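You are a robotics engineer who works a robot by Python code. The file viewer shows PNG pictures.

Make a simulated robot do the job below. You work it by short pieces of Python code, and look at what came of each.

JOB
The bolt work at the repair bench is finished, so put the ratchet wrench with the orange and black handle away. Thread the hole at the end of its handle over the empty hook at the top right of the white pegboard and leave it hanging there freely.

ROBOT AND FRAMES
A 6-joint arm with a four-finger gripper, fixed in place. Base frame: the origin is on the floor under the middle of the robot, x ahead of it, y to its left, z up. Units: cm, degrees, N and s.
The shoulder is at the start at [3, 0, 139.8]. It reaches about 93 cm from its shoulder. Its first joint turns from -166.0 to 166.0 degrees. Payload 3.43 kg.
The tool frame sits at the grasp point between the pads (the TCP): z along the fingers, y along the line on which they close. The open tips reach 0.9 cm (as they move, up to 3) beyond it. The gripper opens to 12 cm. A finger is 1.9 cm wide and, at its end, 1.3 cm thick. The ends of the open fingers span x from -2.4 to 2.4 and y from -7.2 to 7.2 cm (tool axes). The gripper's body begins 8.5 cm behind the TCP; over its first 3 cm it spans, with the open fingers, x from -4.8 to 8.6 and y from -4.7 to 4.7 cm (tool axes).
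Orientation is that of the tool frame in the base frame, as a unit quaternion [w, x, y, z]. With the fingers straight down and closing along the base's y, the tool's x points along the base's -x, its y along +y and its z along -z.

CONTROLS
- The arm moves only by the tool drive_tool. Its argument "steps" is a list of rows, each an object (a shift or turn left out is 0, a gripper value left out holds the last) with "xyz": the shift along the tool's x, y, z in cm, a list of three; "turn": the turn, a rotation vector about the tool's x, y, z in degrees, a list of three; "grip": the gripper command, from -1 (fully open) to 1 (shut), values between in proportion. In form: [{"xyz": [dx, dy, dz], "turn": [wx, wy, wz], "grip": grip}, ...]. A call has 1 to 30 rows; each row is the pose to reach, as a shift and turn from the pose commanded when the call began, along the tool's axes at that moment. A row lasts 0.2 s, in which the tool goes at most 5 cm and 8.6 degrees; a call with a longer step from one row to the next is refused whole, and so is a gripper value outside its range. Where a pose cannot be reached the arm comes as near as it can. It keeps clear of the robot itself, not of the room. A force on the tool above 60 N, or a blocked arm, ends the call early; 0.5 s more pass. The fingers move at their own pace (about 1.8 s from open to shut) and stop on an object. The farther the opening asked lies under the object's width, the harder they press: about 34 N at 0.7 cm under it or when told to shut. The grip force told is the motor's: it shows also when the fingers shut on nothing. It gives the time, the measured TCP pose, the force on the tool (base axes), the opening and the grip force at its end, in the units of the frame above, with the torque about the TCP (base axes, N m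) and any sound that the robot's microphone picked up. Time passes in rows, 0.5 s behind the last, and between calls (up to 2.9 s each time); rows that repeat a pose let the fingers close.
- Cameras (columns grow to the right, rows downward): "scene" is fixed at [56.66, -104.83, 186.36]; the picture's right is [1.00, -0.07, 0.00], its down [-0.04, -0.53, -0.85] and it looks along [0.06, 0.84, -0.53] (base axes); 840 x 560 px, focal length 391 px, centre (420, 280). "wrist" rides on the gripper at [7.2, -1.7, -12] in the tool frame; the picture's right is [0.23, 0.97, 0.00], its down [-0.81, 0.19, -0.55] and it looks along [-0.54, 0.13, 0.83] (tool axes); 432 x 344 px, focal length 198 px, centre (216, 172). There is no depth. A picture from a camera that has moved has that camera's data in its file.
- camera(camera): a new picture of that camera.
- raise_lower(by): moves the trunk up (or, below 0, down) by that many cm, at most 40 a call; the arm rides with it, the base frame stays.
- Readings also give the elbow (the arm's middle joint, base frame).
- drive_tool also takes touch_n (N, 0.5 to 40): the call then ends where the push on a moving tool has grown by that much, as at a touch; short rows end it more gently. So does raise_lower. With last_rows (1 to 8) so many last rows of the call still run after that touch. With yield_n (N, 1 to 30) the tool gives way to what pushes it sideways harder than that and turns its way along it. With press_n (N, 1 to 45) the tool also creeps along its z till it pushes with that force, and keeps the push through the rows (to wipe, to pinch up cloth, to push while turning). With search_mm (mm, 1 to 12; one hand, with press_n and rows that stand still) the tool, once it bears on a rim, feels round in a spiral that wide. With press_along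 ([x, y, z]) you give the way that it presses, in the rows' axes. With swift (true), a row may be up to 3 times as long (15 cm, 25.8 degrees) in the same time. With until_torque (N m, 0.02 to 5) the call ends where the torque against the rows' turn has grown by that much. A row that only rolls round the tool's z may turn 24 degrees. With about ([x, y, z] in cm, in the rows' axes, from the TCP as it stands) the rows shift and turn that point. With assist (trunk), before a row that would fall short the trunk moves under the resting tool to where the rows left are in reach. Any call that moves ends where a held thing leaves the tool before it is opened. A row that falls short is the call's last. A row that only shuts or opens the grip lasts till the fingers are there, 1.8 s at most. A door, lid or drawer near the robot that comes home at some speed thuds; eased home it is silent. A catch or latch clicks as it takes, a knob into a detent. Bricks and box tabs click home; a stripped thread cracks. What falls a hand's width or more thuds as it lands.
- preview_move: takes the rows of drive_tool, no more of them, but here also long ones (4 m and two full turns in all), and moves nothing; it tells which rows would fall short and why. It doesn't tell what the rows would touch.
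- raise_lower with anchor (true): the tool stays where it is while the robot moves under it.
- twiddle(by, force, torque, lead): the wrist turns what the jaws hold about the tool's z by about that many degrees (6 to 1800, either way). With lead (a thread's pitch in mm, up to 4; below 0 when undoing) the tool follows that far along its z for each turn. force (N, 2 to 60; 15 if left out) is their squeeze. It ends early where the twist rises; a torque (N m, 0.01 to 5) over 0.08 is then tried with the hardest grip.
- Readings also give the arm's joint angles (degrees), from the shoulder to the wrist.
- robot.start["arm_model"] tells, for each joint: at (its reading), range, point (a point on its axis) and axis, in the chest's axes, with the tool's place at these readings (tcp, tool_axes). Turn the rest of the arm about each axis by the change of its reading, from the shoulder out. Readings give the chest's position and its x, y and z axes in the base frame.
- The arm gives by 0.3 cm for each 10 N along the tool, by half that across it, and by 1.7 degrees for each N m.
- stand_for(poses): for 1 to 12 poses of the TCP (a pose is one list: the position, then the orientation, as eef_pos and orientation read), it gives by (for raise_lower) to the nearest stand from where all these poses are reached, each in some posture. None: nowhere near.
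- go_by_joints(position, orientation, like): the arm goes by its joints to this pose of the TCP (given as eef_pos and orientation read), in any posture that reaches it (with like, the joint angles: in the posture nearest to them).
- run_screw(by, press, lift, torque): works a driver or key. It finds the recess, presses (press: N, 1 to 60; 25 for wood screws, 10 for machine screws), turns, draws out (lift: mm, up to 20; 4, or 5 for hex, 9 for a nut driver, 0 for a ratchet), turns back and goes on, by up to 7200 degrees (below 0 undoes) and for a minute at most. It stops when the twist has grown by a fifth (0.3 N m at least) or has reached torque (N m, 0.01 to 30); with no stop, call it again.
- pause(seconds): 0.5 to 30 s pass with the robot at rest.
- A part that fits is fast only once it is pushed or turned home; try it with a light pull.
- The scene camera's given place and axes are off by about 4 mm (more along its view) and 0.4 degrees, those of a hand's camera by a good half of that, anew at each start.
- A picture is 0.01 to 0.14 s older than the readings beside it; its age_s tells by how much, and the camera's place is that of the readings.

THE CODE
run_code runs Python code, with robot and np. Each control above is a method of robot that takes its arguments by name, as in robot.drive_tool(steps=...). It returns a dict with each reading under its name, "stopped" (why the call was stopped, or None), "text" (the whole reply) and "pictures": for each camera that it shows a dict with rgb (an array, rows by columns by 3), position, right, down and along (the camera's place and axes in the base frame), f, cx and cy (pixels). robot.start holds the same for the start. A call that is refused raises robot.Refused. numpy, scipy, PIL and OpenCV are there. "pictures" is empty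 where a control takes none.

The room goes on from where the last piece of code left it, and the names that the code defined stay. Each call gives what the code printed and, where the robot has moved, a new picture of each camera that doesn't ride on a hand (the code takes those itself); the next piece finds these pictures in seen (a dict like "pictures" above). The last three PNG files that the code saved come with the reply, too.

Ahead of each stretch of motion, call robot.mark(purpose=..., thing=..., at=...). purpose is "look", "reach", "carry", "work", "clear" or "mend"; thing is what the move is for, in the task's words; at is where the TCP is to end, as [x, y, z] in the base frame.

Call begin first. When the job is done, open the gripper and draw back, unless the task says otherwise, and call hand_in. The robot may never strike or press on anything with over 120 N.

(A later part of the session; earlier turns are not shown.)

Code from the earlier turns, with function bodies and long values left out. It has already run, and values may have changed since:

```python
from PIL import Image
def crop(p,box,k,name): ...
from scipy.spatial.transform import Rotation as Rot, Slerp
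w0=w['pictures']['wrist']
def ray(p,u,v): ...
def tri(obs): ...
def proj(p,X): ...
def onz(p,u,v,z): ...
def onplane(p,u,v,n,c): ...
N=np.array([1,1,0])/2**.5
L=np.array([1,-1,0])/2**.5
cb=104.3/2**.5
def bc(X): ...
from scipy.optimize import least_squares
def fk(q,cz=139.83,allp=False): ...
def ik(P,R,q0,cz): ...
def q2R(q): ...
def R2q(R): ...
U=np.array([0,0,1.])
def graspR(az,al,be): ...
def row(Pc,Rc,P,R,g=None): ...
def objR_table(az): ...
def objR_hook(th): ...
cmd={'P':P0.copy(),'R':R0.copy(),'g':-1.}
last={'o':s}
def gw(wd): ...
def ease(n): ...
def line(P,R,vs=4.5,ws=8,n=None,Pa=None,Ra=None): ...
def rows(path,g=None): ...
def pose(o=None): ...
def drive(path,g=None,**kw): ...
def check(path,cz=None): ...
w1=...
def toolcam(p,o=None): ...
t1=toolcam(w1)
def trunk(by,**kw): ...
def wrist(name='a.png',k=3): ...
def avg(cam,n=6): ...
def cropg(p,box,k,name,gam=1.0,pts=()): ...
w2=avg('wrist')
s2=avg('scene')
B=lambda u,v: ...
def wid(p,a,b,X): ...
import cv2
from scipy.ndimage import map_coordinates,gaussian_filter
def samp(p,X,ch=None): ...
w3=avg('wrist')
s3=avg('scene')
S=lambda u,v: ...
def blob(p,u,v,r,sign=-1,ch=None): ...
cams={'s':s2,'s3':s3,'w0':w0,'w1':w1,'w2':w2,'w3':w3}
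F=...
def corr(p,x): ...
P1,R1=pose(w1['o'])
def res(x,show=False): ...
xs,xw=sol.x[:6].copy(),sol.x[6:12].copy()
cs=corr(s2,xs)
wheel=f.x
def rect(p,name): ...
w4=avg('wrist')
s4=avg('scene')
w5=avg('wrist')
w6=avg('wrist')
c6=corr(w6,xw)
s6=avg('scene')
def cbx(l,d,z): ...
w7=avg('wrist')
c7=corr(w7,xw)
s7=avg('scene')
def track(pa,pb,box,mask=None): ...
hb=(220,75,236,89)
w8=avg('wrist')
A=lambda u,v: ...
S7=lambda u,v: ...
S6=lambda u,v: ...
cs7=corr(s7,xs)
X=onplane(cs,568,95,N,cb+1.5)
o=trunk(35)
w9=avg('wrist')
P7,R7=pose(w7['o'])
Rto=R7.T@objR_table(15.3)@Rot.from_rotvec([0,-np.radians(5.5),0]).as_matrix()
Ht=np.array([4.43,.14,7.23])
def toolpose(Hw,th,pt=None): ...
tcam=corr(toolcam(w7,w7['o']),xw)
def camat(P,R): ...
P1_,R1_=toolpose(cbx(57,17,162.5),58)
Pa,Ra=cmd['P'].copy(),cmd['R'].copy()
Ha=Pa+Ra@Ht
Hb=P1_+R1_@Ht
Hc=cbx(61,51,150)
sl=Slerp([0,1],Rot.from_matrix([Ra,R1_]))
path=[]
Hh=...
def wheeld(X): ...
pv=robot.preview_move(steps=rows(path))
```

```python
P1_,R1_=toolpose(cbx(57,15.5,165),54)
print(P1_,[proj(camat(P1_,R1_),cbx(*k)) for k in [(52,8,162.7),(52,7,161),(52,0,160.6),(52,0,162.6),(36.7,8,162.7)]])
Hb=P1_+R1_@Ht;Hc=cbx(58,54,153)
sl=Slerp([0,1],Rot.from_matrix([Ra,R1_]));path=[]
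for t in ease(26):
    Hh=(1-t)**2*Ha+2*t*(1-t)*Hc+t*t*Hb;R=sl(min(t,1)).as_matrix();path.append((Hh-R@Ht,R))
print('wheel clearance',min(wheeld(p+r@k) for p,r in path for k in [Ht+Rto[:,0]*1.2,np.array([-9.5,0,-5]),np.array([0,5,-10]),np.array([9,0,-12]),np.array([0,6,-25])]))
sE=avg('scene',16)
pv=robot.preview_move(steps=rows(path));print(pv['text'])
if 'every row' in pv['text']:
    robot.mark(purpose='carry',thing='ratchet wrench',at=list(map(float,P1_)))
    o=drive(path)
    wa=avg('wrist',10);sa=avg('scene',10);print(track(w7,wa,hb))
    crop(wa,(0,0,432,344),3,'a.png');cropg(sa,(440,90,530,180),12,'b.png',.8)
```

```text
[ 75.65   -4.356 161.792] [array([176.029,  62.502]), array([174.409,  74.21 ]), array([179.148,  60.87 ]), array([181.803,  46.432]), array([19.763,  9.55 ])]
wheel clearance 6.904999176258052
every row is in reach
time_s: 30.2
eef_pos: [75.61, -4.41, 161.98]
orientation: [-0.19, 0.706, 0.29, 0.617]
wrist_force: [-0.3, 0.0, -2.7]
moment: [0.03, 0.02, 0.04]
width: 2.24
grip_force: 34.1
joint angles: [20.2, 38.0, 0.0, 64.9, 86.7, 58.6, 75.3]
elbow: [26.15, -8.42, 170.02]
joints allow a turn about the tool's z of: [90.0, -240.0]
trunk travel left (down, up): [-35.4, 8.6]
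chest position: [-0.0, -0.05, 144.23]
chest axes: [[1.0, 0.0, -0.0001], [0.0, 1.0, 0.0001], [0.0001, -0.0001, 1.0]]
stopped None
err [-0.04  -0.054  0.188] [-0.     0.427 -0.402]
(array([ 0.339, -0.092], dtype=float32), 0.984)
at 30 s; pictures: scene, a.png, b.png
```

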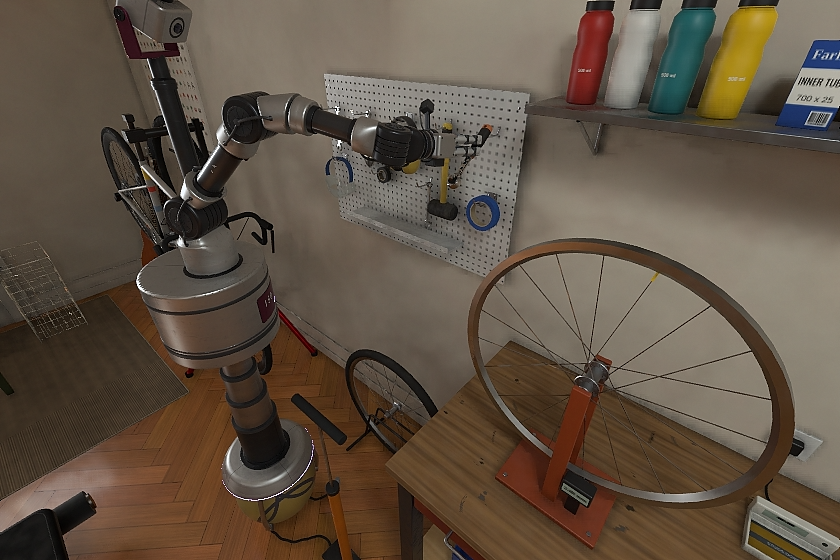

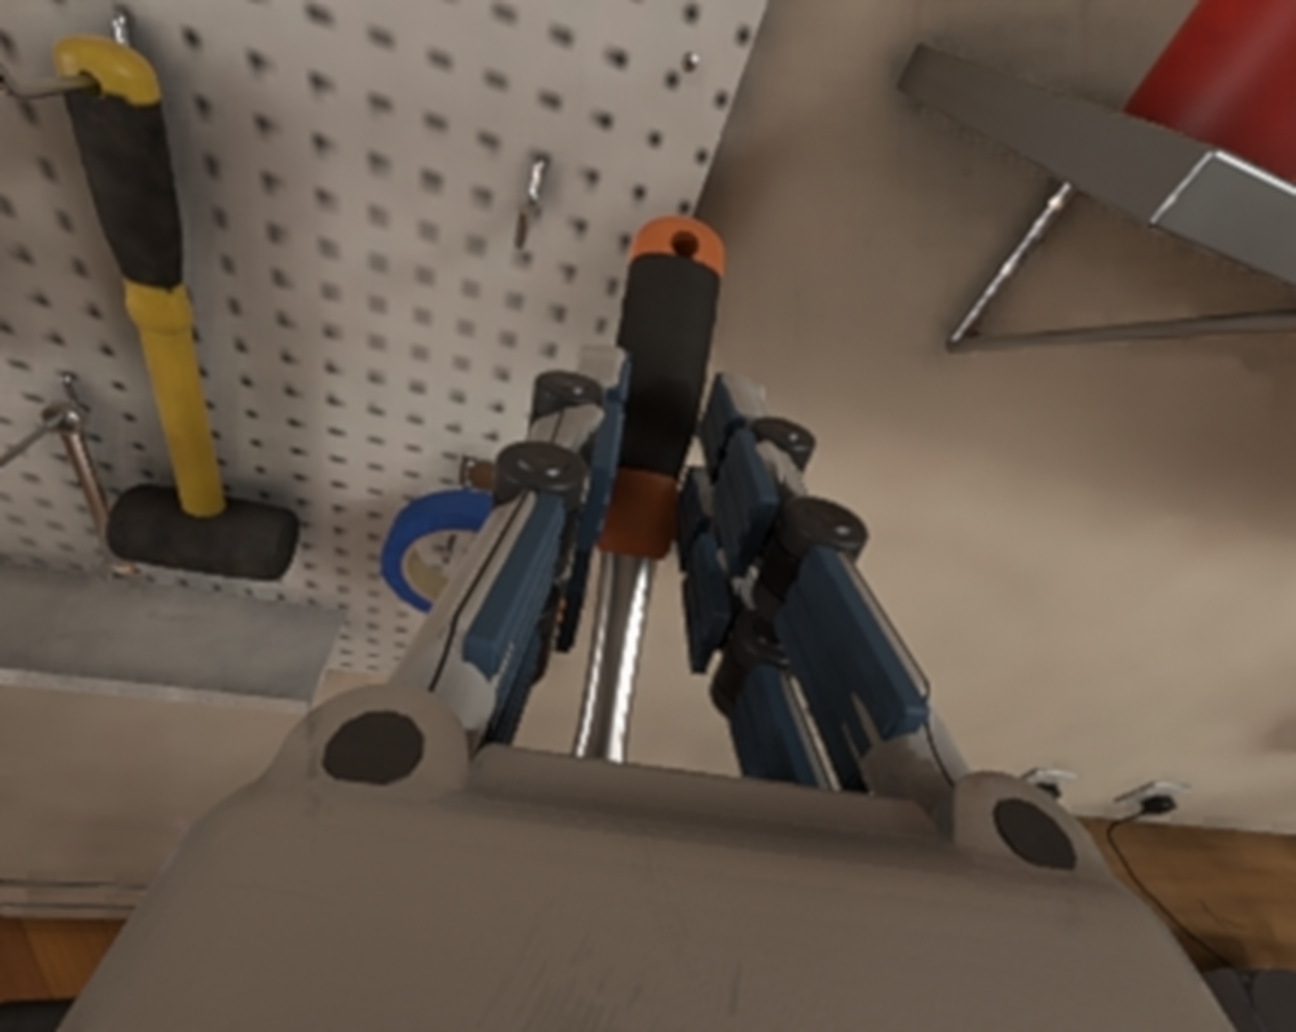

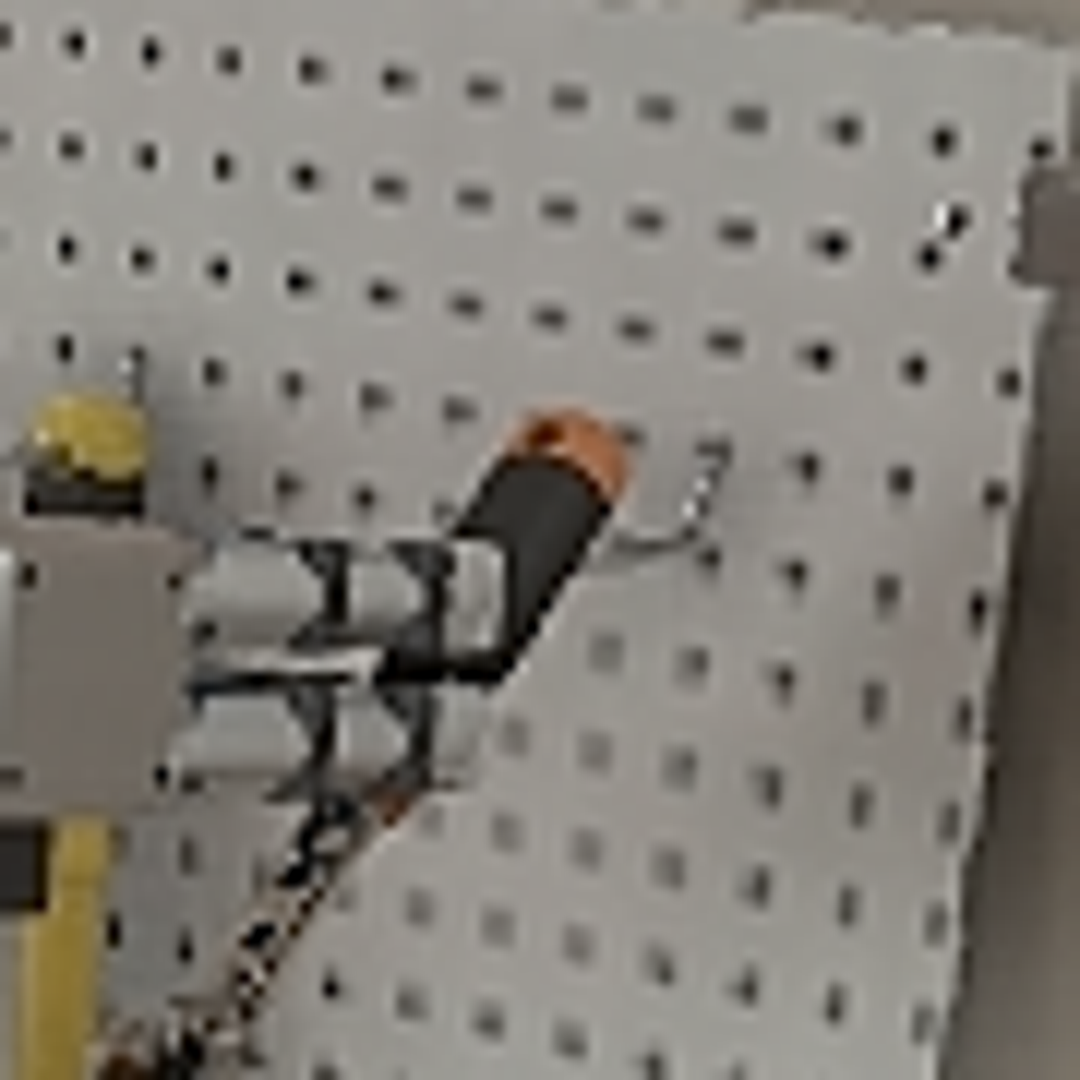

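```python
from scipy.ndimage import minimum_filter
def holes(p,sig,thr,lr,zr):
    g=np.asarray(p['rgb'],float);col=g.max(2)-g.min(2);g=g.mean(2)
    d=gaussian_filter(g,sig)/gaussian_filter(g,sig*2.5)-1
    ys,xs_=np.nonzero((d==minimum_filter(d,5))&(d<-thr));out=[]
    for y,x in zip(ys,xs_):
        if not(2<y<g.shape[0]-3 and 2<x<g.shape[1]-3):continue
        dx=.5*(d[y,x-1]-d[y,x+1])/(d[y,x-1]-2*d[y,x]+d[y,x+1]);dy=.5*(d[y-1,x]-d[y+1,x])/(d[y-1,x]-2*d[y,x]+d[y+1,x])
        u,v=x+.5+dx,y+.5+dy;b=bc(onplane(p,u,v,N,cb))
        if lr[0]<b[0]<lr[1] and zr[0]<b[2]<zr[1] and gaussian_filter(g,sig*2.5)[y,x]>70 and col[y,x]<30:out.append([u,v,b[0],b[2]])
    return np.array(out)
cE=corr(sE,xs);ca=corr(wa,xw);c0=corr(w0,xw)
hs=holes(cE,.9,.05,(-29,60.5),(120,172));ha=holes(ca,1.8,.05,(28,60),(140,172));h0=holes(c0,1.3,.05,(-29,60),(120,172))
print(len(hs),len(ha),len(h0))
for h in(hs,ha,h0):
    for k in(2,3):
        pp=np.arange(2.35,2.7,.002);sc_=[np.exp(2j*np.pi*(h[:,k]-(52 if k==2 else 162))/p).mean() for p in pp];i=np.argmax(np.abs(sc_));print(k,pp[i].round(3),abs(sc_[i]).round(2),(np.angle(sc_[i])/2/np.pi*pp[i]).round(2))
cropg(wa,(150,35,250,105),12,'a.png',.8)
cropg(sE,(474,118,510,146),30,'b.png',.8)
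cropg(wa,(0,0,70,50),16,'c.png',.8)
```

```text
557 105 145
2 2.536 0.93 0.23
3 2.546 0.94 0.35
2 2.534 0.91 -0.12
3 2.542 0.87 -0.17
2 2.54 0.65 -0.12
3 2.528 0.65 -0.27
at 30 s; pictures: a.png, b.png, c.png
```

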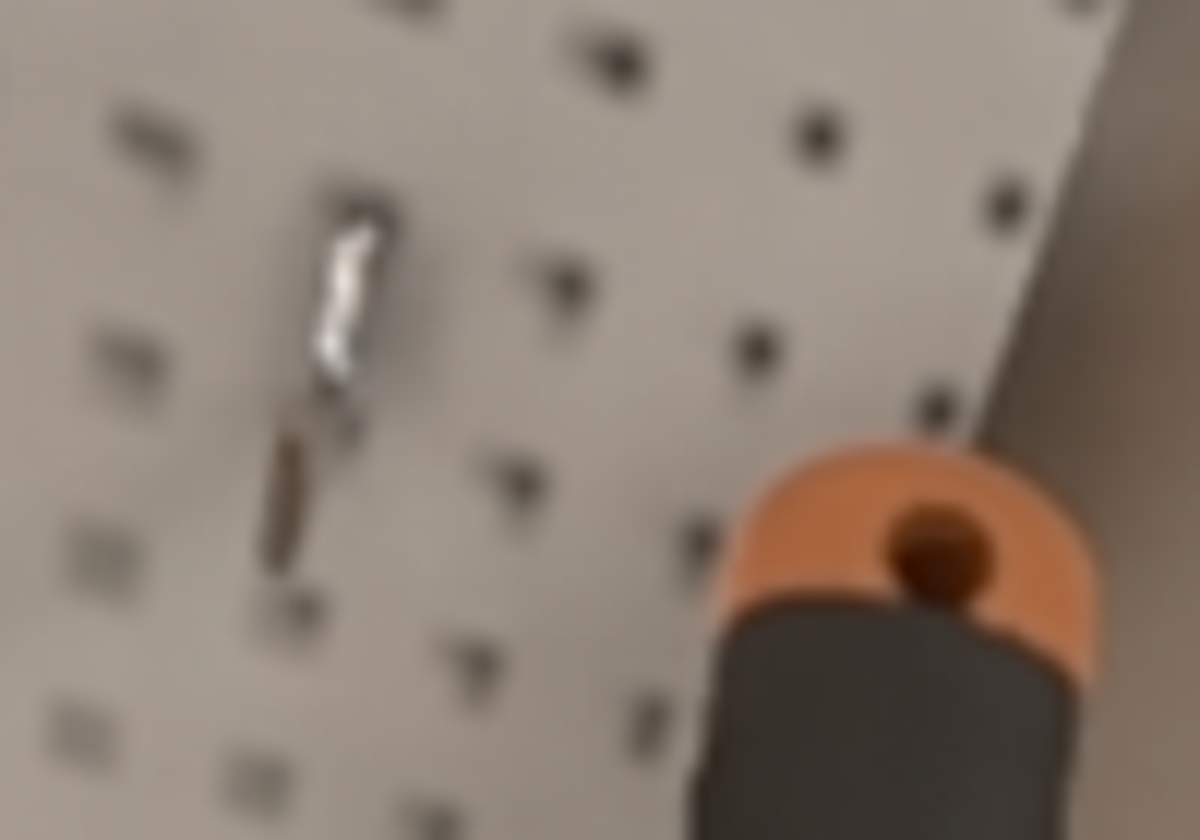

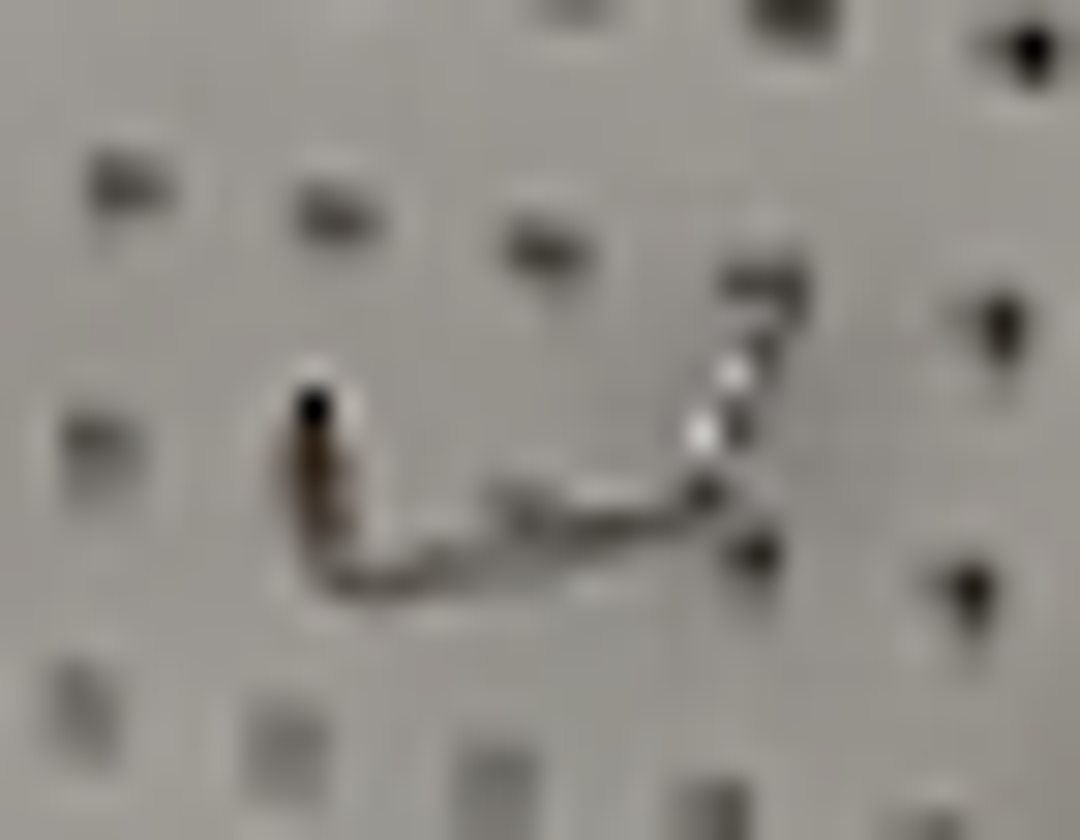

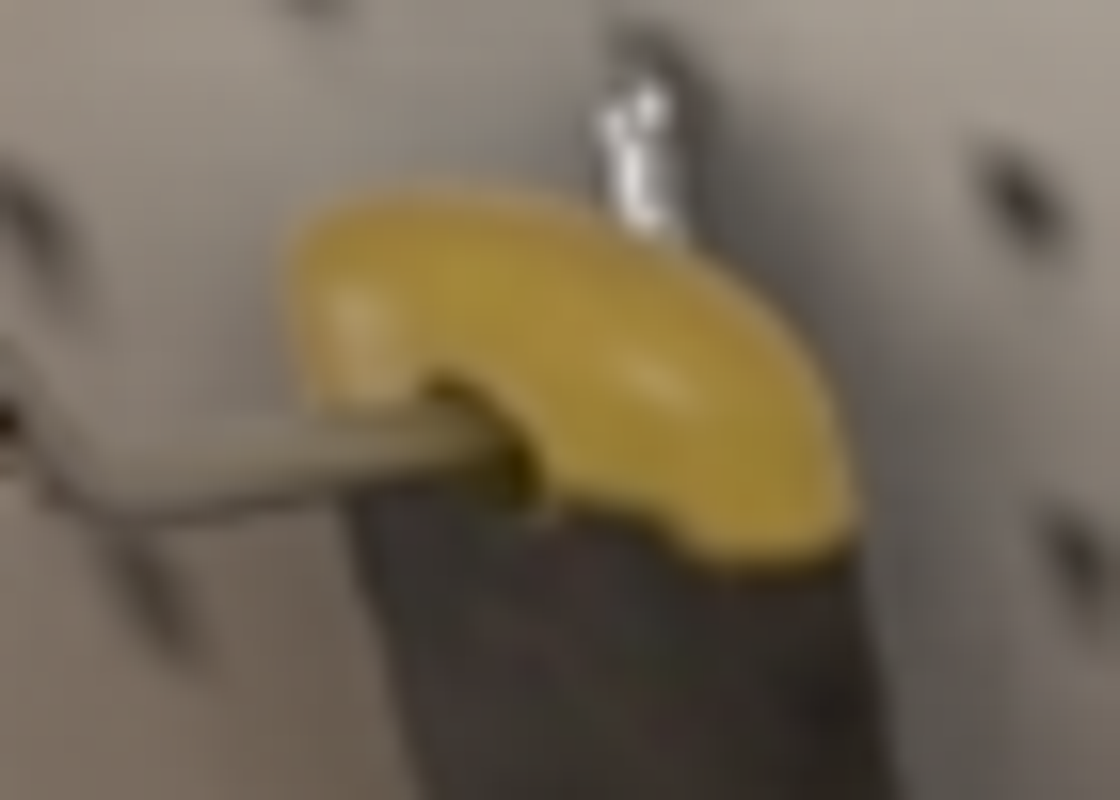

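```python
def gidx(h):
    out=[]
    for k,c in((2,52),(3,162)):
        ph=np.angle(np.exp(2j*np.pi*(h[:,k]-c)/2.54).mean())/2/np.pi*2.54;out.append((h[:,k]-c-ph)/2.54)
    g=np.array(out).T;ok=(np.abs(g-g.round())<.22).all(1);return h[ok,:2],g[ok].round()
G={'s':gidx(hs),'wa':gidx(ha),'w0':gidx(h0)}
cams.update({'wa':wa,'w4':w4,'w5':w5,'s4':s4,'s7':s7,'sa':sa})
F['boltFL']=F['boltFL'][:4]+[('w4',blob(w4,317.2,158,7,1,2)),('w5',blob(w5,321.2,155,7,1,2))]
F['boltBL']=[('w1',blob(w1,551/3,222/3,3,1,2)),('w4',blob(w4,258.4,30.2,6.5,1,2)),('w5',blob(w5,260.4,24.2,6.5,1,2))]
F['hole1']=[('w2',(190+407/11,55+207/11)),('s',(420+968/14,435+207/14))]
F['hole2']=[('w3',A(391,76)),('w4',A(543,346)),('w5',A(548,318)),('s',(400+1078/11,410+252/11))]
Mn=np.c_[t1['right'],t1['down'],t1['along']]
wl=[w0,w1,w2,w3,w4,w5,w6,w7,w8,w9,wa]
tc_all=[toolcam(p,p['o']) for p in wl];tn=dict(t1)
for k in('position','right','down','along'):tn[k]=np.mean([t[k] for t in tc_all],0)
print(tn['position'],np.std([t['position'] for t in tc_all],0))
def bundle():
    global bo,cc,xs,xw,Xf
    names=list(F);X0=np.array([tri([(cams[c],*uv) for c,uv in F[n]])[0] for n in names]);wn=[k for k in cams if k[0]=='w'];nw=len(wn)
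    def unpack(x):
        cc={k:corr(v,x[:6]) for k,v in cams.items() if k[0]=='s'}
        for i,k in enumerate(wn):cc[k]=corr(cams[k],x[6:12]+x[18+6*i:24+6*i])
        return cc,x[18+6*nw:].reshape(-1,3)
    def res(x,show=False):
        cc,X=unpack(x);r=[x[:3]/[.4,.4,.7],x[3:6]/.4,x[6:9]/.22,x[9:12]/.25,(x[18:18+6*nw].reshape(-1,6)/([.06]*3+[.1]*3)).ravel()]
        for n,Xi in zip(names,X):
            sg=1.2 if n in('corner','back','pbBL') else .4
            e=[(proj(cc[c],Xi)-uv) for c,uv in F[n]];r+=[k/sg for k in e]
            if show:print(n,Xi,np.round(e,2).tolist())
            if n in('mark','dot','spot','gspot','corner','back'):r.append([(Xi[2]-x[12])/.05])
        for xt,uv in [(-2.4,(612,947)),(2.4,(737,788))]:
            r.append((proj(cc['s'],P1+R1@np.array([xt,3.6,x[13]]))-(390+uv[0]/9,265+uv[1]/9))/.7)
        tc=corr(tn,x[6:12])
        r.append((proj(tc,[2.4,2.5,x[13]])-(768/3,387/3))/1);r.append((proj(tc,[2.4,-2.5,x[13]])-(574/3,341/3))/1)
        Lb=Rot.from_rotvec([0,0,np.radians(x[17])]).apply(L)
        for k,(uv,g) in G.items():
            Xg=cbx(*x[14:17])+2.54*(g[:,:1]*Lb+g[:,1:]*U);e=proj(cc[k],Xg)-uv
            sg=(.12*cc[k]['f']/((Xg-cc[k]['position'])@cc[k]['along']))[:,None]+.1
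            r.append((e/sg).ravel())
            if show:print(k,len(e),e.std(0))
        return np.concatenate(r)
    sol=least_squares(res,np.r_[xs,xw,85.7,2.7,52,0,162,0,np.zeros(6*nw),X0.ravel()],loss='soft_l1',f_scale=1.5);res(sol.x,True)
    print(sol.x[:18],np.sqrt(np.diag(np.linalg.inv(sol.jac.T@sol.jac)))[:18])
    cc,X=unpack(sol.x);xs,xw,bo=sol.x[:6],sol.x[6:12],sol.x[14:18];Xf=dict(zip(names,X))
bundle()
Wa=lambda u,v:(150+u/12,35+v/12);Se=lambda u,v:(474+u/30,118+v/30)
for n,a,b in [('tip',Wa(295,432),Se(314,402)),('bend',Wa(276,560),Se(335,585)),('root',Wa(330,395),Se(705,505)),('top',Wa(365,215),Se(765,290))]:
    X,e=tri([(cc['wa'],*a),(cc['s'],*b)]);print(n,bc(X),e,bc(X)-bo[:3],bc(onplane(cc['s'],*b,L,bo[0]))-bo[:3])
Pa_,Ra_=pose(wa['o']);X,e=tri([(cc['wa'],*Wa(940,556)),(cc['s'],440+543/12,90+436/12)]);print('hole',bc(X),e,Ra_.T@(X-Pa_))
```

```text
[  7.189  -1.637 -11.982] [0.05  0.081 0.089]
boltFL [ 83.351 -46.723  87.887] [[1.05, -0.68], [-0.06, 0.21], [0.08, 0.2], [0.1, -0.01], [0.04, 0.2], [-0.24, -0.12]]
boltFR [ 98.877 -62.367  87.815] [[-0.18, 0.31], [-0.09, 0.57], [0.07, -0.67], [-0.01, -0.02]]
mark [ 70.454 -24.485  86.005] [[-0.11, -0.05], [0.24, -0.05], [-0.06, 0.0]]
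dot [ 82.834 -41.612  86.023] [[0.36, 0.17], [0.06, 0.31], [-0.27, -0.15]]
spot [ 78.207 -41.898  86.006] [[-0.08, 0.01], [0.02, -0.03]]
gspot [ 76.852 -50.515  86.011] [[-0.06, 0.06], [0.0, -0.09]]
corner [ 51.762 -40.205  86.   ] [[-0.3, -1.72], [-1.8, 0.87], [0.23, 0.35]]
back [99.261  7.363 86.007] [[-0.55, -0.14], [-0.55, 1.13]]
pbBL [ 30.802  74.005 109.725] [[-0.08, 0.04], [0.0, 0.07]]
boltBL [ 94.556 -35.353  87.958] [[-0.2, -0.14], [0.11, -0.12], [-0.01, 0.16]]
hole1 [ 80.58  -39.589  88.259] [[-0.0, 0.0], [0.0, -0.0]]
hole2 [ 84.337 -34.406  88.137] [[-0.14, -0.07], [-0.13, -0.12], [0.24, 0.15], [0.03, 0.19]]
s 533 [0.164 0.187]
wa 97 [0.449 0.558]
w0 108 [0.495 0.468]
[  0.027   0.072   0.478  -0.128  -0.11   -0.182  -0.161  -0.033  -0.153
  -0.175   0.027   0.153  86.009   2.631  51.768   0.098 162.065   0.093] [0.154 0.106 0.1   0.033 0.074 0.049 0.054 0.069 0.112 0.098 0.086 0.099
 0.138 0.144 0.084 0.081 0.102 0.09 ]
tip [ 51.784   8.352 162.265] [0.08, 0.08] [0.016 8.254 0.2  ] [0.    8.183 0.26 ]
bend [ 51.755   7.593 160.578] [0.03, 0.03] [-0.013  7.495 -1.487] [ 0.     7.534 -1.502]
root [ 51.754   0.899 160.208] [0.01, 0.01] [-0.014  0.801 -1.856] [ 0.     0.822 -1.845]
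top [ 51.76    0.178 162.138] [0.01, 0.01] [-0.007  0.08   0.073] [0.    0.096 0.07 ]
hole [ 56.74   16.059 165.416] [0.03, 0.03] [ 4.635 -0.134  6.656]
at 30 s; pictures: none, as the robot has not moved
```

```python
def side(p,l,z0=None,dr=(11,-1),zr=(2,-4),st=.0125,gam=.8):
    z0=bo[2] if z0 is None else z0
    dd,zz=np.meshgrid(np.arange(dr[0],dr[1],-st),np.arange(zr[0],zr[1],-st))
    X=L*l+N*(cb-bo[1]-dd[...,None])+U*(z0+zz[...,None])
    im=np.stack([samp(p,X,c) for c in range(3)],-1);im=(255*(im/255)**gam).astype('uint8').copy()
    for d in range(int(dr[1]),int(dr[0])+1):
        for z in range(int(zr[1]),int(zr[0])+1):cv2.circle(im,(int((dr[0]-d)/st),int((zr[0]-z)/st)),2 if (z or d%4) else 4,(0,255,0),-1)
    return im
print(bc(onplane(cc['wa'],650/16,50/16,N,cb-bo[1]))-bo[:3],bc(onplane(cc['s'],300+155/4,50+212/4,N,cb-bo[1]))-bo[:3])
Image.fromarray(np.vstack([side(corr(sE,xs),bo[0]),side(cc['wa'],bo[0]-7*2.54)])).save('a.png')
Image.fromarray(np.vstack([side(corr(sE,xs),bo[0]-7*2.54),side(corr(sE,xs),bo[0]-29*2.54)])).save('b.png')
cropg(sE,(314,96,384,126),16,'c.png',.8)
```

```text
[-17.877  -0.      0.223] [-74.476   0.     -0.247]
at 30 s; pictures: a.png, b.png, c.png
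```

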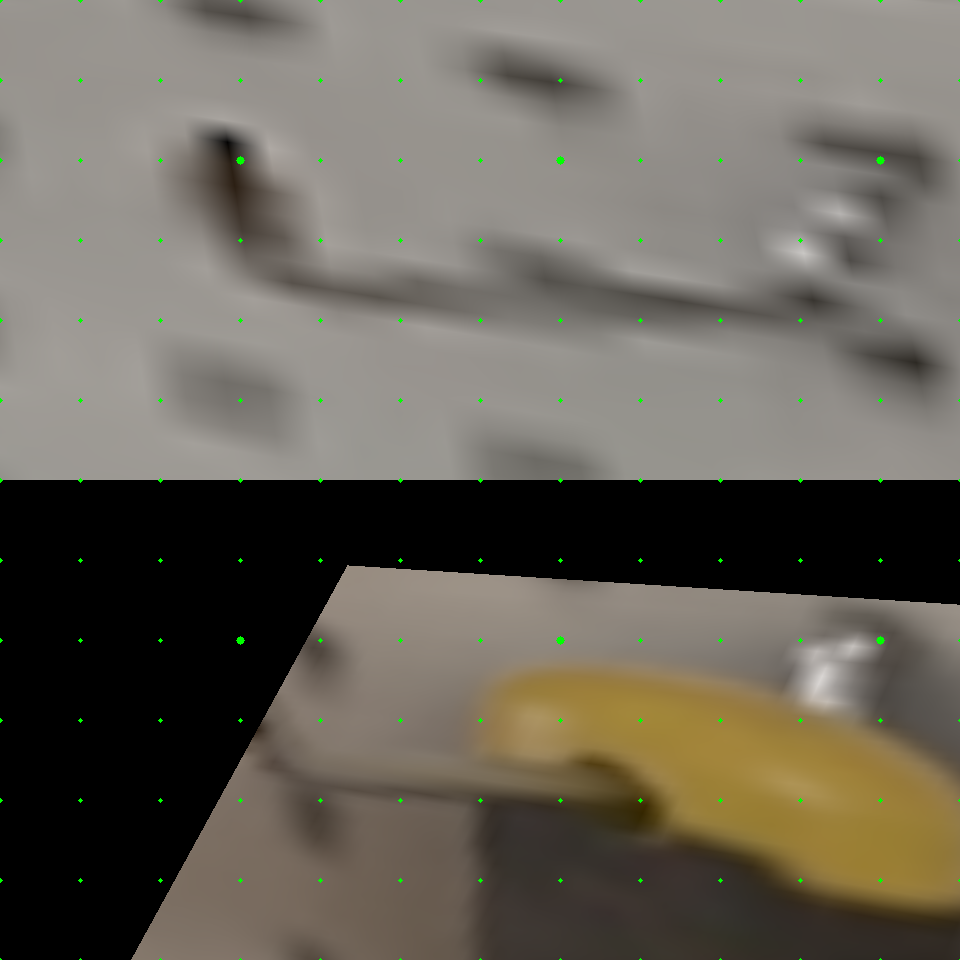

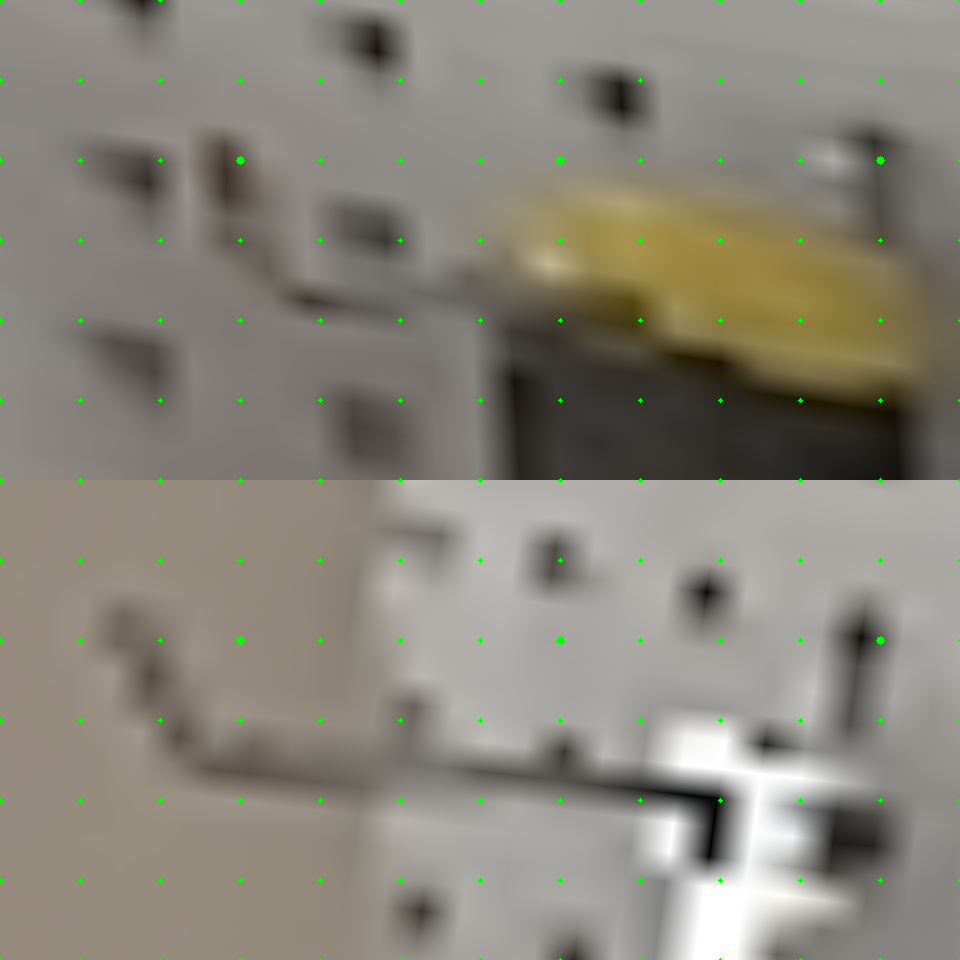

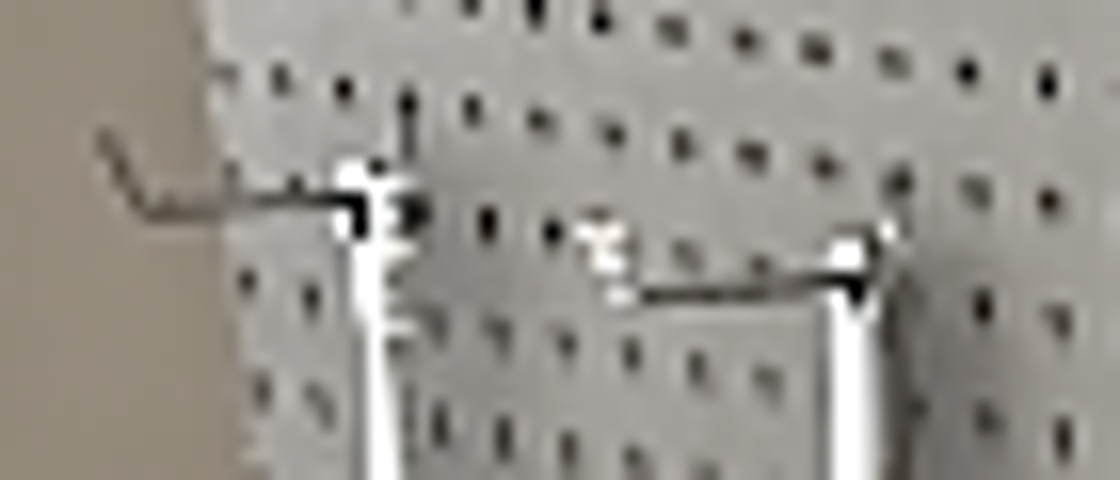

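```python
from scipy.interpolate import PchipInterpolator
# shape: k, s_neck, s_black, s_end, r_hole, w(neck,-5.2,-3.7,-2,s0), s0, pexp
sh0=np.array([.77,-6.75,-.42,1.0,.41,1.15,1.36,1.44,1.44,1.48,-.2,2.4])
def curves(sh,Po,Ro_,cam,rng):
    k,sn,sb,se,rh=sh[:5];s0,pe=sh[10:12];W=PchipInterpolator([sn,-5.2,-3.7,-2,s0],sh[5:10]);w0_=sh[9]
    c=Ro_.T@(cam['position']-Po);c=c*[1,1,1/k];rho=np.hypot(c[1],c[2]);ph0=np.arctan2(c[2],c[1])
    def wf(s_):
        s_=np.asarray(s_,float);t=np.clip((s_-s0)/(se-s0),0,.99999);return np.where(s_<=s0,W(np.minimum(s_,s0)),w0_*(1-t**pe)**(1/pe))
    def rhs(s_): return (wf(s_)+(wf(s_+1e-5)-wf(s_-1e-5))/2e-5*(c[0]-s_))/rho
    def pt(s_,ph): w_=wf(s_);return np.c_[s_+0*ph,w_*np.cos(ph),k*w_*np.sin(ph)]
    out=[]
    for sg,lo in((-1,rng[0]),(1,rng[1])):
        s_=np.linspace(lo,-.9,10);out.append(pt(s_,ph0+sg*np.arccos(np.clip(rhs(s_),-1,1))))
    sd=s0+(se-s0)*np.sin(np.linspace(.02,1.555,200));rr_=rhs(sd);dp=np.radians(np.linspace(-84,84,19));dp=np.sign(dp)*(np.abs(dp)/dp.max())**.6*dp.max()
    out.append(pt(np.interp(np.cos(dp),rr_,sd),ph0+dp))
    for a_,b_ in((ph0-1.1,np.pi/2-.38),(np.pi/2+.38,ph0+1.1)):out.append(pt(sb,np.linspace(a_,b_,6)))
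    t=np.radians(np.linspace(-125,125,12));x_,y_=rh*np.cos(t),rh*np.sin(t)
    if rng[3]:out.append(np.c_[x_,y_,k*np.sqrt(wf(x_)**2-y_**2)])
    if rng[2]:out.append(pt(sn,ph0+np.linspace(-.8,.8,10)))
    return [proj(cam,Po+q@Ro_.T) for q in out]
def edges(cam,cv,rad):
    g=np.asarray(cam['rgb'],float);uv=np.vstack(cv);tg=np.vstack([np.gradient(q,axis=0) for q in cv]);nn=np.c_[-tg[:,1],tg[:,0]];nn/=np.linalg.norm(nn,axis=1)[:,None]+1e-9
    t=np.arange(-rad-1,rad+1.01,.1);q=uv[:,None]+nn[:,None]*t[None,:,None]
    pr=np.stack([map_coordinates(g[...,c],[q[...,1]-.5,q[...,0]-.5],order=3) for c in range(3)],-1)
    gm=np.linalg.norm(gaussian_filter(pr,(0,4,0),order=(0,1,0),mode='nearest'),axis=2)*10;gm[:,np.abs(t)>rad]=0
    i=gm.argmax(1);wt=np.clip(gm.max(1)/20,0,1)*(np.abs(t[i])<rad-.15)
    return uv+nn*t[i][:,None],nn,wt
def objpose(b,x): return b[0]+b[1]@x[:3],b[1]@Rot.from_rotvec(np.radians(x[3:])).as_matrix()
def fitobj(base,views,sh,free=True,its=(2.5,2,1.5,1.2),prior=None):
    x=np.r_[sh,np.zeros(6*len(base))]
    for rad in its:
        E=[edges(c,curves(x[:12],*objpose(base[i],x[12+6*i:18+6*i]),c,r),rad if c['f']<300 else min(rad,1.5)) for i,c,r,hp in views]
        def res(x):
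            rs=[(x[:12]-sh)/(np.array([.1,.3,.2,.3,.1,.2,.2,.2,.2,.2,.2,.5]) if free else 1e-4)]
            for (i,c,r,hp),(uv,nn,wt) in zip(views,E):
                Po,Rr=objpose(base[i],x[12+6*i:18+6*i])
                rs.append(((np.vstack(curves(x[:12],Po,Rr,c,r))-uv)*nn).sum(1)*wt/.3)
                if hp is not None:rs.append((proj(c,Po+Rr[:,2]*x[0]*x[9]*.95)-hp)/.3)
            rs.append((x[12:].reshape(-1,6)/([1,1,1,8,8,8] if prior is None else prior)).ravel())
            return np.concatenate(rs)
        so=least_squares(res,x,loss='soft_l1',diff_step=None,x_scale='jac');x=so.x
    sd=np.sqrt(np.diag(np.linalg.inv(so.jac.T@so.jac)));print('rms',np.sqrt(np.mean(so.fun**2))*.3,'shape',x[:12],'\n',x[12:].reshape(-1,6),'\nsd',sd[12:].reshape(-1,6))
    return x[:12],[objpose(b,x[12+6*i:18+6*i]) for i,b in enumerate(base)]
def overlay(views,sh,ps,name):
    ims=[]
    for i,c,r,hp in views:
        cv=curves(sh,*ps[i],c,r);uv=np.vstack(cv);m=(uv.max(0)+uv.min(0))/2;h=int(np.ptp(uv,axis=0).max()/2+5);b=(int(m[0])-h,int(m[1])-h,int(m[0])+h,int(m[1])+h)
        im=np.array(Image.fromarray((255*(np.asarray(c['rgb'])/255)**.7).astype('uint8')).crop(b).resize((480,480),Image.BICUBIC))
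        for q in uv:cv2.circle(im,tuple(int(v) for v in (q-b[:2])*240/h),1,(0,255,0),-1)
        ims.append(im)
    while len(ims)%3:ims.append(ims[0]*0)
    Image.fromarray(np.vstack([np.hstack(ims[j:j+3]) for j in range(0,len(ims),3)])).save(name)
Roa=Ra_@Rto
base=[(Xf['hole1']-U*1.08,objR_table(20.3)),(Xf['hole2']-U*1.08,objR_table(18.8)),(X-Roa[:,2]*1.08,Roa)]
views=[(0,cc['w2'],(-6.3,-6.3,1,1),None),(0,corr(s2,xs),(-6.3,-6.3,1,0),(420+968/14,435+207/14)),(1,cc['w3'],(-6.3,-6.3,1,1),None),(1,cc['w4'],(-2.5,-6.3,1,1),None),(1,cc['w5'],(-2.5,-6.3,1,1),None),(1,corr(s3,xs),(-6.3,-6.3,1,0),(400+1078/11,410+252/11)),(2,cc['wa'],(-3,-5.5,1,1),None),(2,corr(sa,xs),(-3,-6,0,0),(440+543/12,90+436/12))]
sh,ps=fitobj(base,views,sh0);overlay(views,sh,ps,'a.png')
for p_,r_ in ps[:2]:print(p_,Rot.from_matrix(r_).as_euler('ZYX',degrees=True))
p_,r_=ps[2];print(bc(p_),Ra_.T@(p_-Pa_),Ra_.T@(p_+r_[:,2]*1.08-Pa_),Rot.from_matrix(r_).as_euler('ZYX',degrees=True))
```

```text
rms 0.2247115655213397 shape [ 0.781 -6.792 -0.369  1.209  0.393  1.141  1.35   1.448  1.437  1.445
  0.246  2.81 ] 
 [[-0.059 -0.019  0.029 -0.845 -1.278 -0.308]
 [-0.112 -0.004  0.126 -0.739 -1.779  0.116]
 [ 0.022 -0.134 -0.046 -6.558 -2.915  0.182]] 
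sd [[0.021 0.016 0.028 0.971 0.406 0.274]
 [0.019 0.006 0.024 0.429 0.307 0.132]
 [0.024 0.01  0.024 0.676 0.483 0.264]]
[ 80.532 -39.628  87.208] [20.002 -1.28  -0.842]
[ 84.233 -34.446  87.183] [18.927 -1.778 -0.741]
[ 56.874  15.385 164.514] [ 3.856 -0.136  7.479] [ 4.573 -0.129  6.672] [ 44.804 -38.597  -6.444]
at 30 s; pictures: a.png
```

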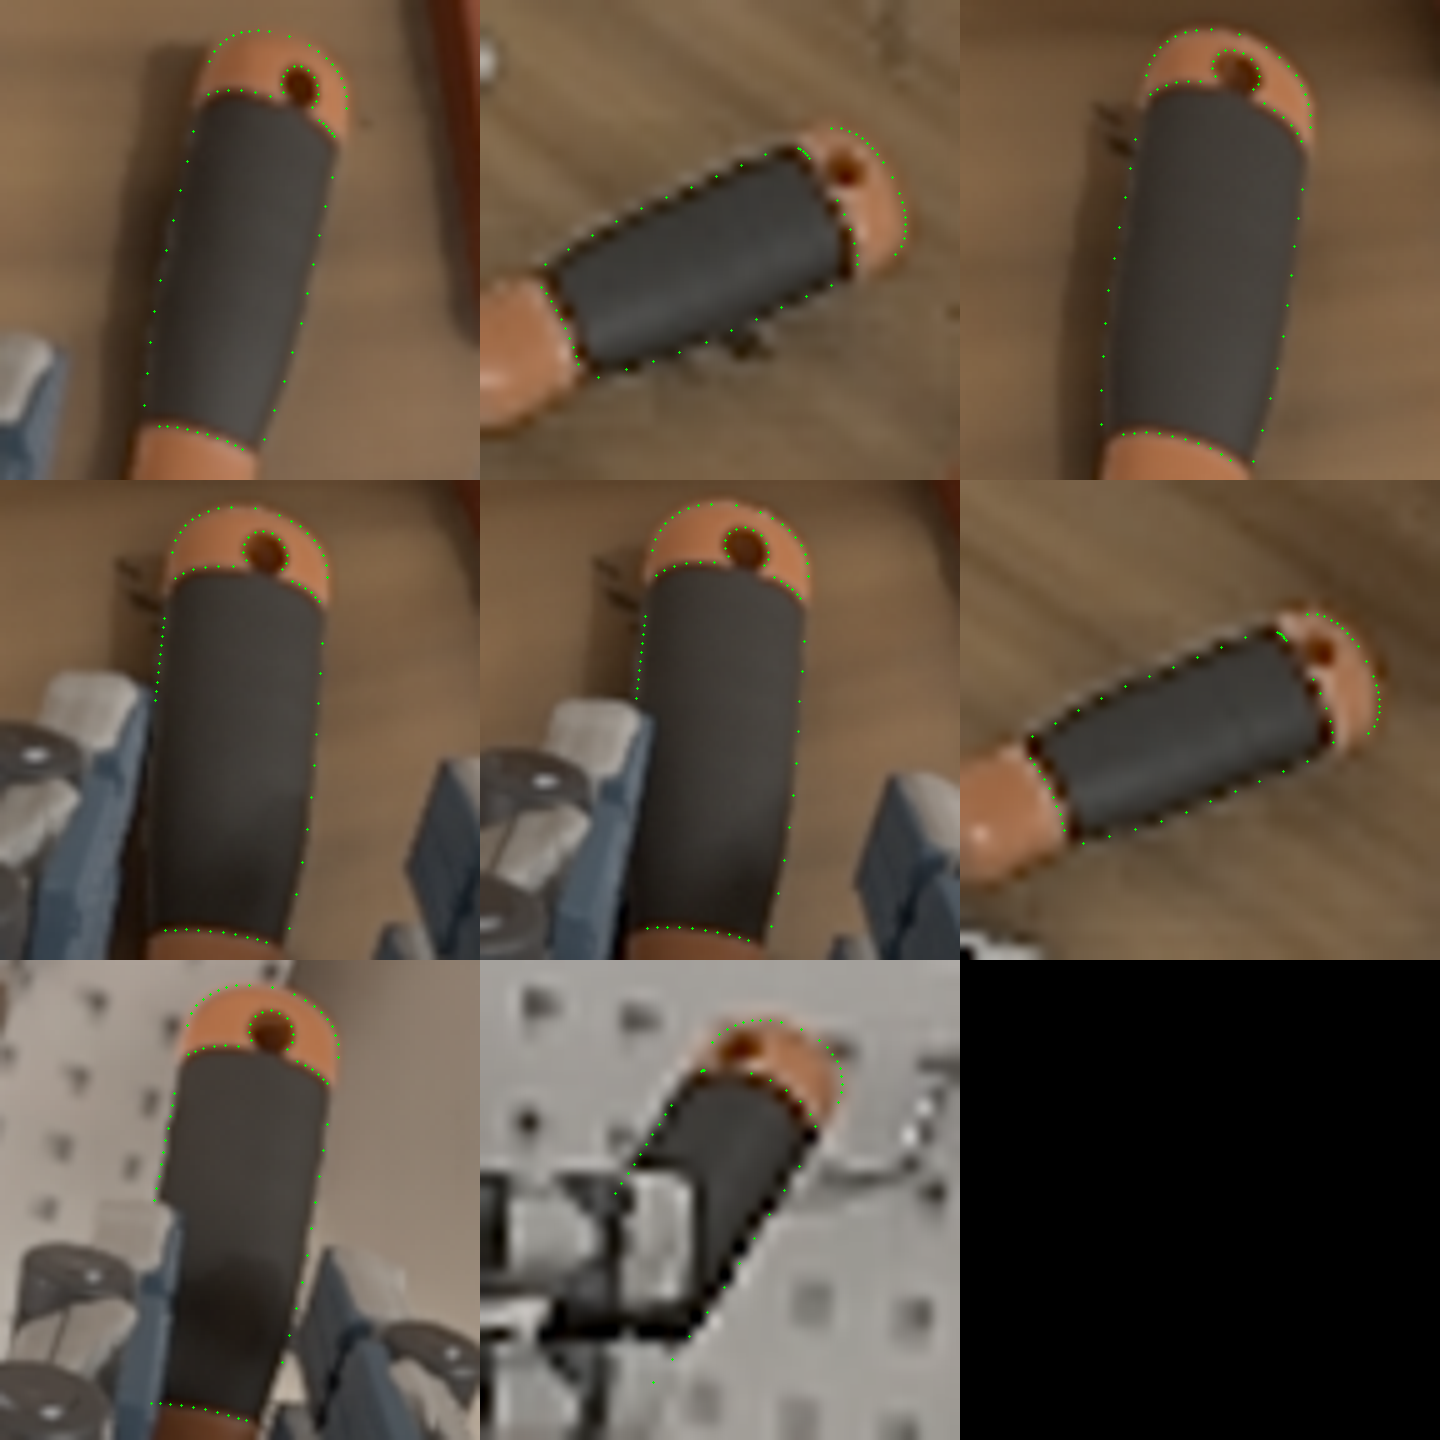

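```python
Hc_t=Ra_.T@(ps[2][0]-Pa_);Rto=Ra_.T@ps[2][1]
Lb=Rot.from_rotvec([0,0,np.radians(bo[3])]).apply(L);Db=np.cross(Lb,U);O=cbx(*bo[:3]);Bm=np.c_[Lb,Db,U];print(Db)
hk=lambda l,d,z:O+Bm@np.array([l,d,z]);hb_=lambda X:Bm.T@(X-O)
td=np.array([0,np.cos(np.radians(60)),np.sin(np.radians(60))]);tp=np.array([0,-td[2],td[1]])
TIP=np.array([0,8.40,.29]);COR=TIP-2.0*td
# reference places of the grid's holes, from the first close picture
ref=np.array([onplane(cc['wa'],u,v,Db,O@Db) for u,v in G['wa'][0]])
def camM(c):return np.c_[c['right'],c['down'],c['along']]
def orth(M):u,_,v=np.linalg.svd(M);return u@v
Mc=orth(camM(cc['wa']));obj_c=[Mc.T@(ps[2][0]-cc['wa']['position']),Mc.T@ps[2][1]]
def pnp(p):
    c=corr(p,xw);h=holes(c,1.8*35/hb_(c['position'])[1],.04,(28,61),(135,173));Xh=np.array([onplane(c,u,v,Db,O@Db) for u,v in h[:,:2]])
    D=np.linalg.norm(Xh[:,None]-ref[None],axis=2);ok=D.min(1)<.6;Xr=ref[D.argmin(1)[ok]];uv=h[ok,:2]
    so=least_squares(lambda x:np.r_[((proj(corr(c,x),Xr)-uv)/.3).ravel(),x/([.09]*3+[.12]*3)],np.zeros(6),loss='soft_l1')
    print('pnp',ok.sum(),so.x,np.median(np.abs(so.fun))*.3);return corr(c,so.x)
import io,contextlib
def measure(scene=False):
    global wl_,sl_,cl_,hole
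    wl_=avg('wrist',8);sl_=avg('scene',8);cl_=pnp(wl_);M=orth(camM(cl_));print('shift in hand',track(wa,wl_,hb))
    b=[(cl_['position']+M@obj_c[0],M@obj_c[1])];v=[(0,cl_,(-3,-5.5,1,1),None)]
    if scene:v.append((0,corr(sl_,xs),(-3,-6,0,0),None))
    with contextlib.redirect_stdout(io.StringIO()):_,pp=fitobj(b,v,sh,free=False)
    for nm,(p_,r_) in(('rigid',b[0]),('fit',pp[0])):
        c=hb_(p_);u=Bm.T@r_[:,2];bt=c-1.12*u
        print(nm,'centre',c,'theta %.1f lat %.1f'%(np.degrees(np.arctan2(u[2],u[1])),np.degrees(np.arcsin(u[0]))),'| bottom vs tip: L %.2f across %.2f along %.2f'%(bt[0],(bt-TIP)@tp,(bt-TIP)@td),'| centre across %.2f along %.2f'%((c-TIP)@tp,(c-TIP)@td))
    hole={'rigid':b[0],'fit':pp[0]}
    cropg(cl_,(178,25,278,115),11,'a.png',.75);cropg(corr(sl_,xs),(462,108,516,156),20,'b.png',.75)
def hp(c,th):
    R=Rot.from_rotvec([0,0,np.radians(bo[3])]).as_matrix()@objR_hook(th)@Rto.T;return hk(*c)-R@Hc_t,R
check([hp(c,t) for c,t in [(TIP+1.7*td,57)]*3+[(COR,32)]*3+[([0,6,-1.6],10)]*3+[([0,4,-1.9],5)]*3+[([0,3,-1.9],3)]])
Pt,Rt=hp(TIP+1.85*td,57)
robot.mark(purpose='carry',thing='ratchet wrench to the empty hook',at=list(map(float,Pt)))
o=drive(line(Pt,Rt,vs=1.5));measure(True)
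```

```text
[-0.706 -0.708  0.   ]
0 [ 76.4   3.  162.1] [14. 39.  0. 58. 77. 58. 91.] 0.0
3 [ 78.8   5.4 155.6] [ 11.  50.   0.  70. 117.  67.  52.] 0.0
6 [ 81.4   8.1 153.3] [  6.  67.   0.  54. 138.  80.  42.] 0.0
9 [ 83.3  10.  152.6] [  3.  77.   0.  39. 142.  77.  44.] 0.0
12 [ 84.2  10.9 152.5] [  2.  83.   0.  27. 144.  74.  46.] 0.0
time_s: 32.1
eef_pos: [76.37, 3.01, 162.23]
orientation: [-0.229, 0.736, 0.301, 0.561]
wrist_force: [0.1, -0.3, -2.0]
moment: [0.05, -0.01, -0.04]
width: 2.24
grip_force: 33.8
joint angles: [13.6, 38.9, 0.0, 58.2, 76.3, 57.3, 91.3]
elbow: [27.42, -5.81, 169.44]
joints allow a turn about the tool's z of: [80.0, -260.0]
trunk travel left (down, up): [-35.4, 8.6]
chest position: [-0.01, -0.04, 144.23]
chest axes: [[1.0, 0.0, -0.0001], [0.0, 1.0, 0.0], [0.0001, 0.0, 1.0]]
stopped None
err [0.026 0.027 0.004] [ 0.097  0.072 -0.191]
pnp 69 [-0.056 -0.001 -0.075 -0.008 -0.089  0.051] 0.12245428987992568
shift in hand (array([0.155, 0.003], dtype=float32), 0.996)
rigid centre [0.041 9.278 2.011] theta 57.1 lat -0.1 | bottom vs tip: L 0.04 across 0.16 along 0.81 | centre across 0.10 along 1.93
fit centre [0.023 9.307 2.   ] theta 57.9 lat 0.9 | bottom vs tip: L 0.01 across 0.11 along 0.82 | centre across 0.07 along 1.93
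at 32 s; pictures: scene, a.png, b.png
```

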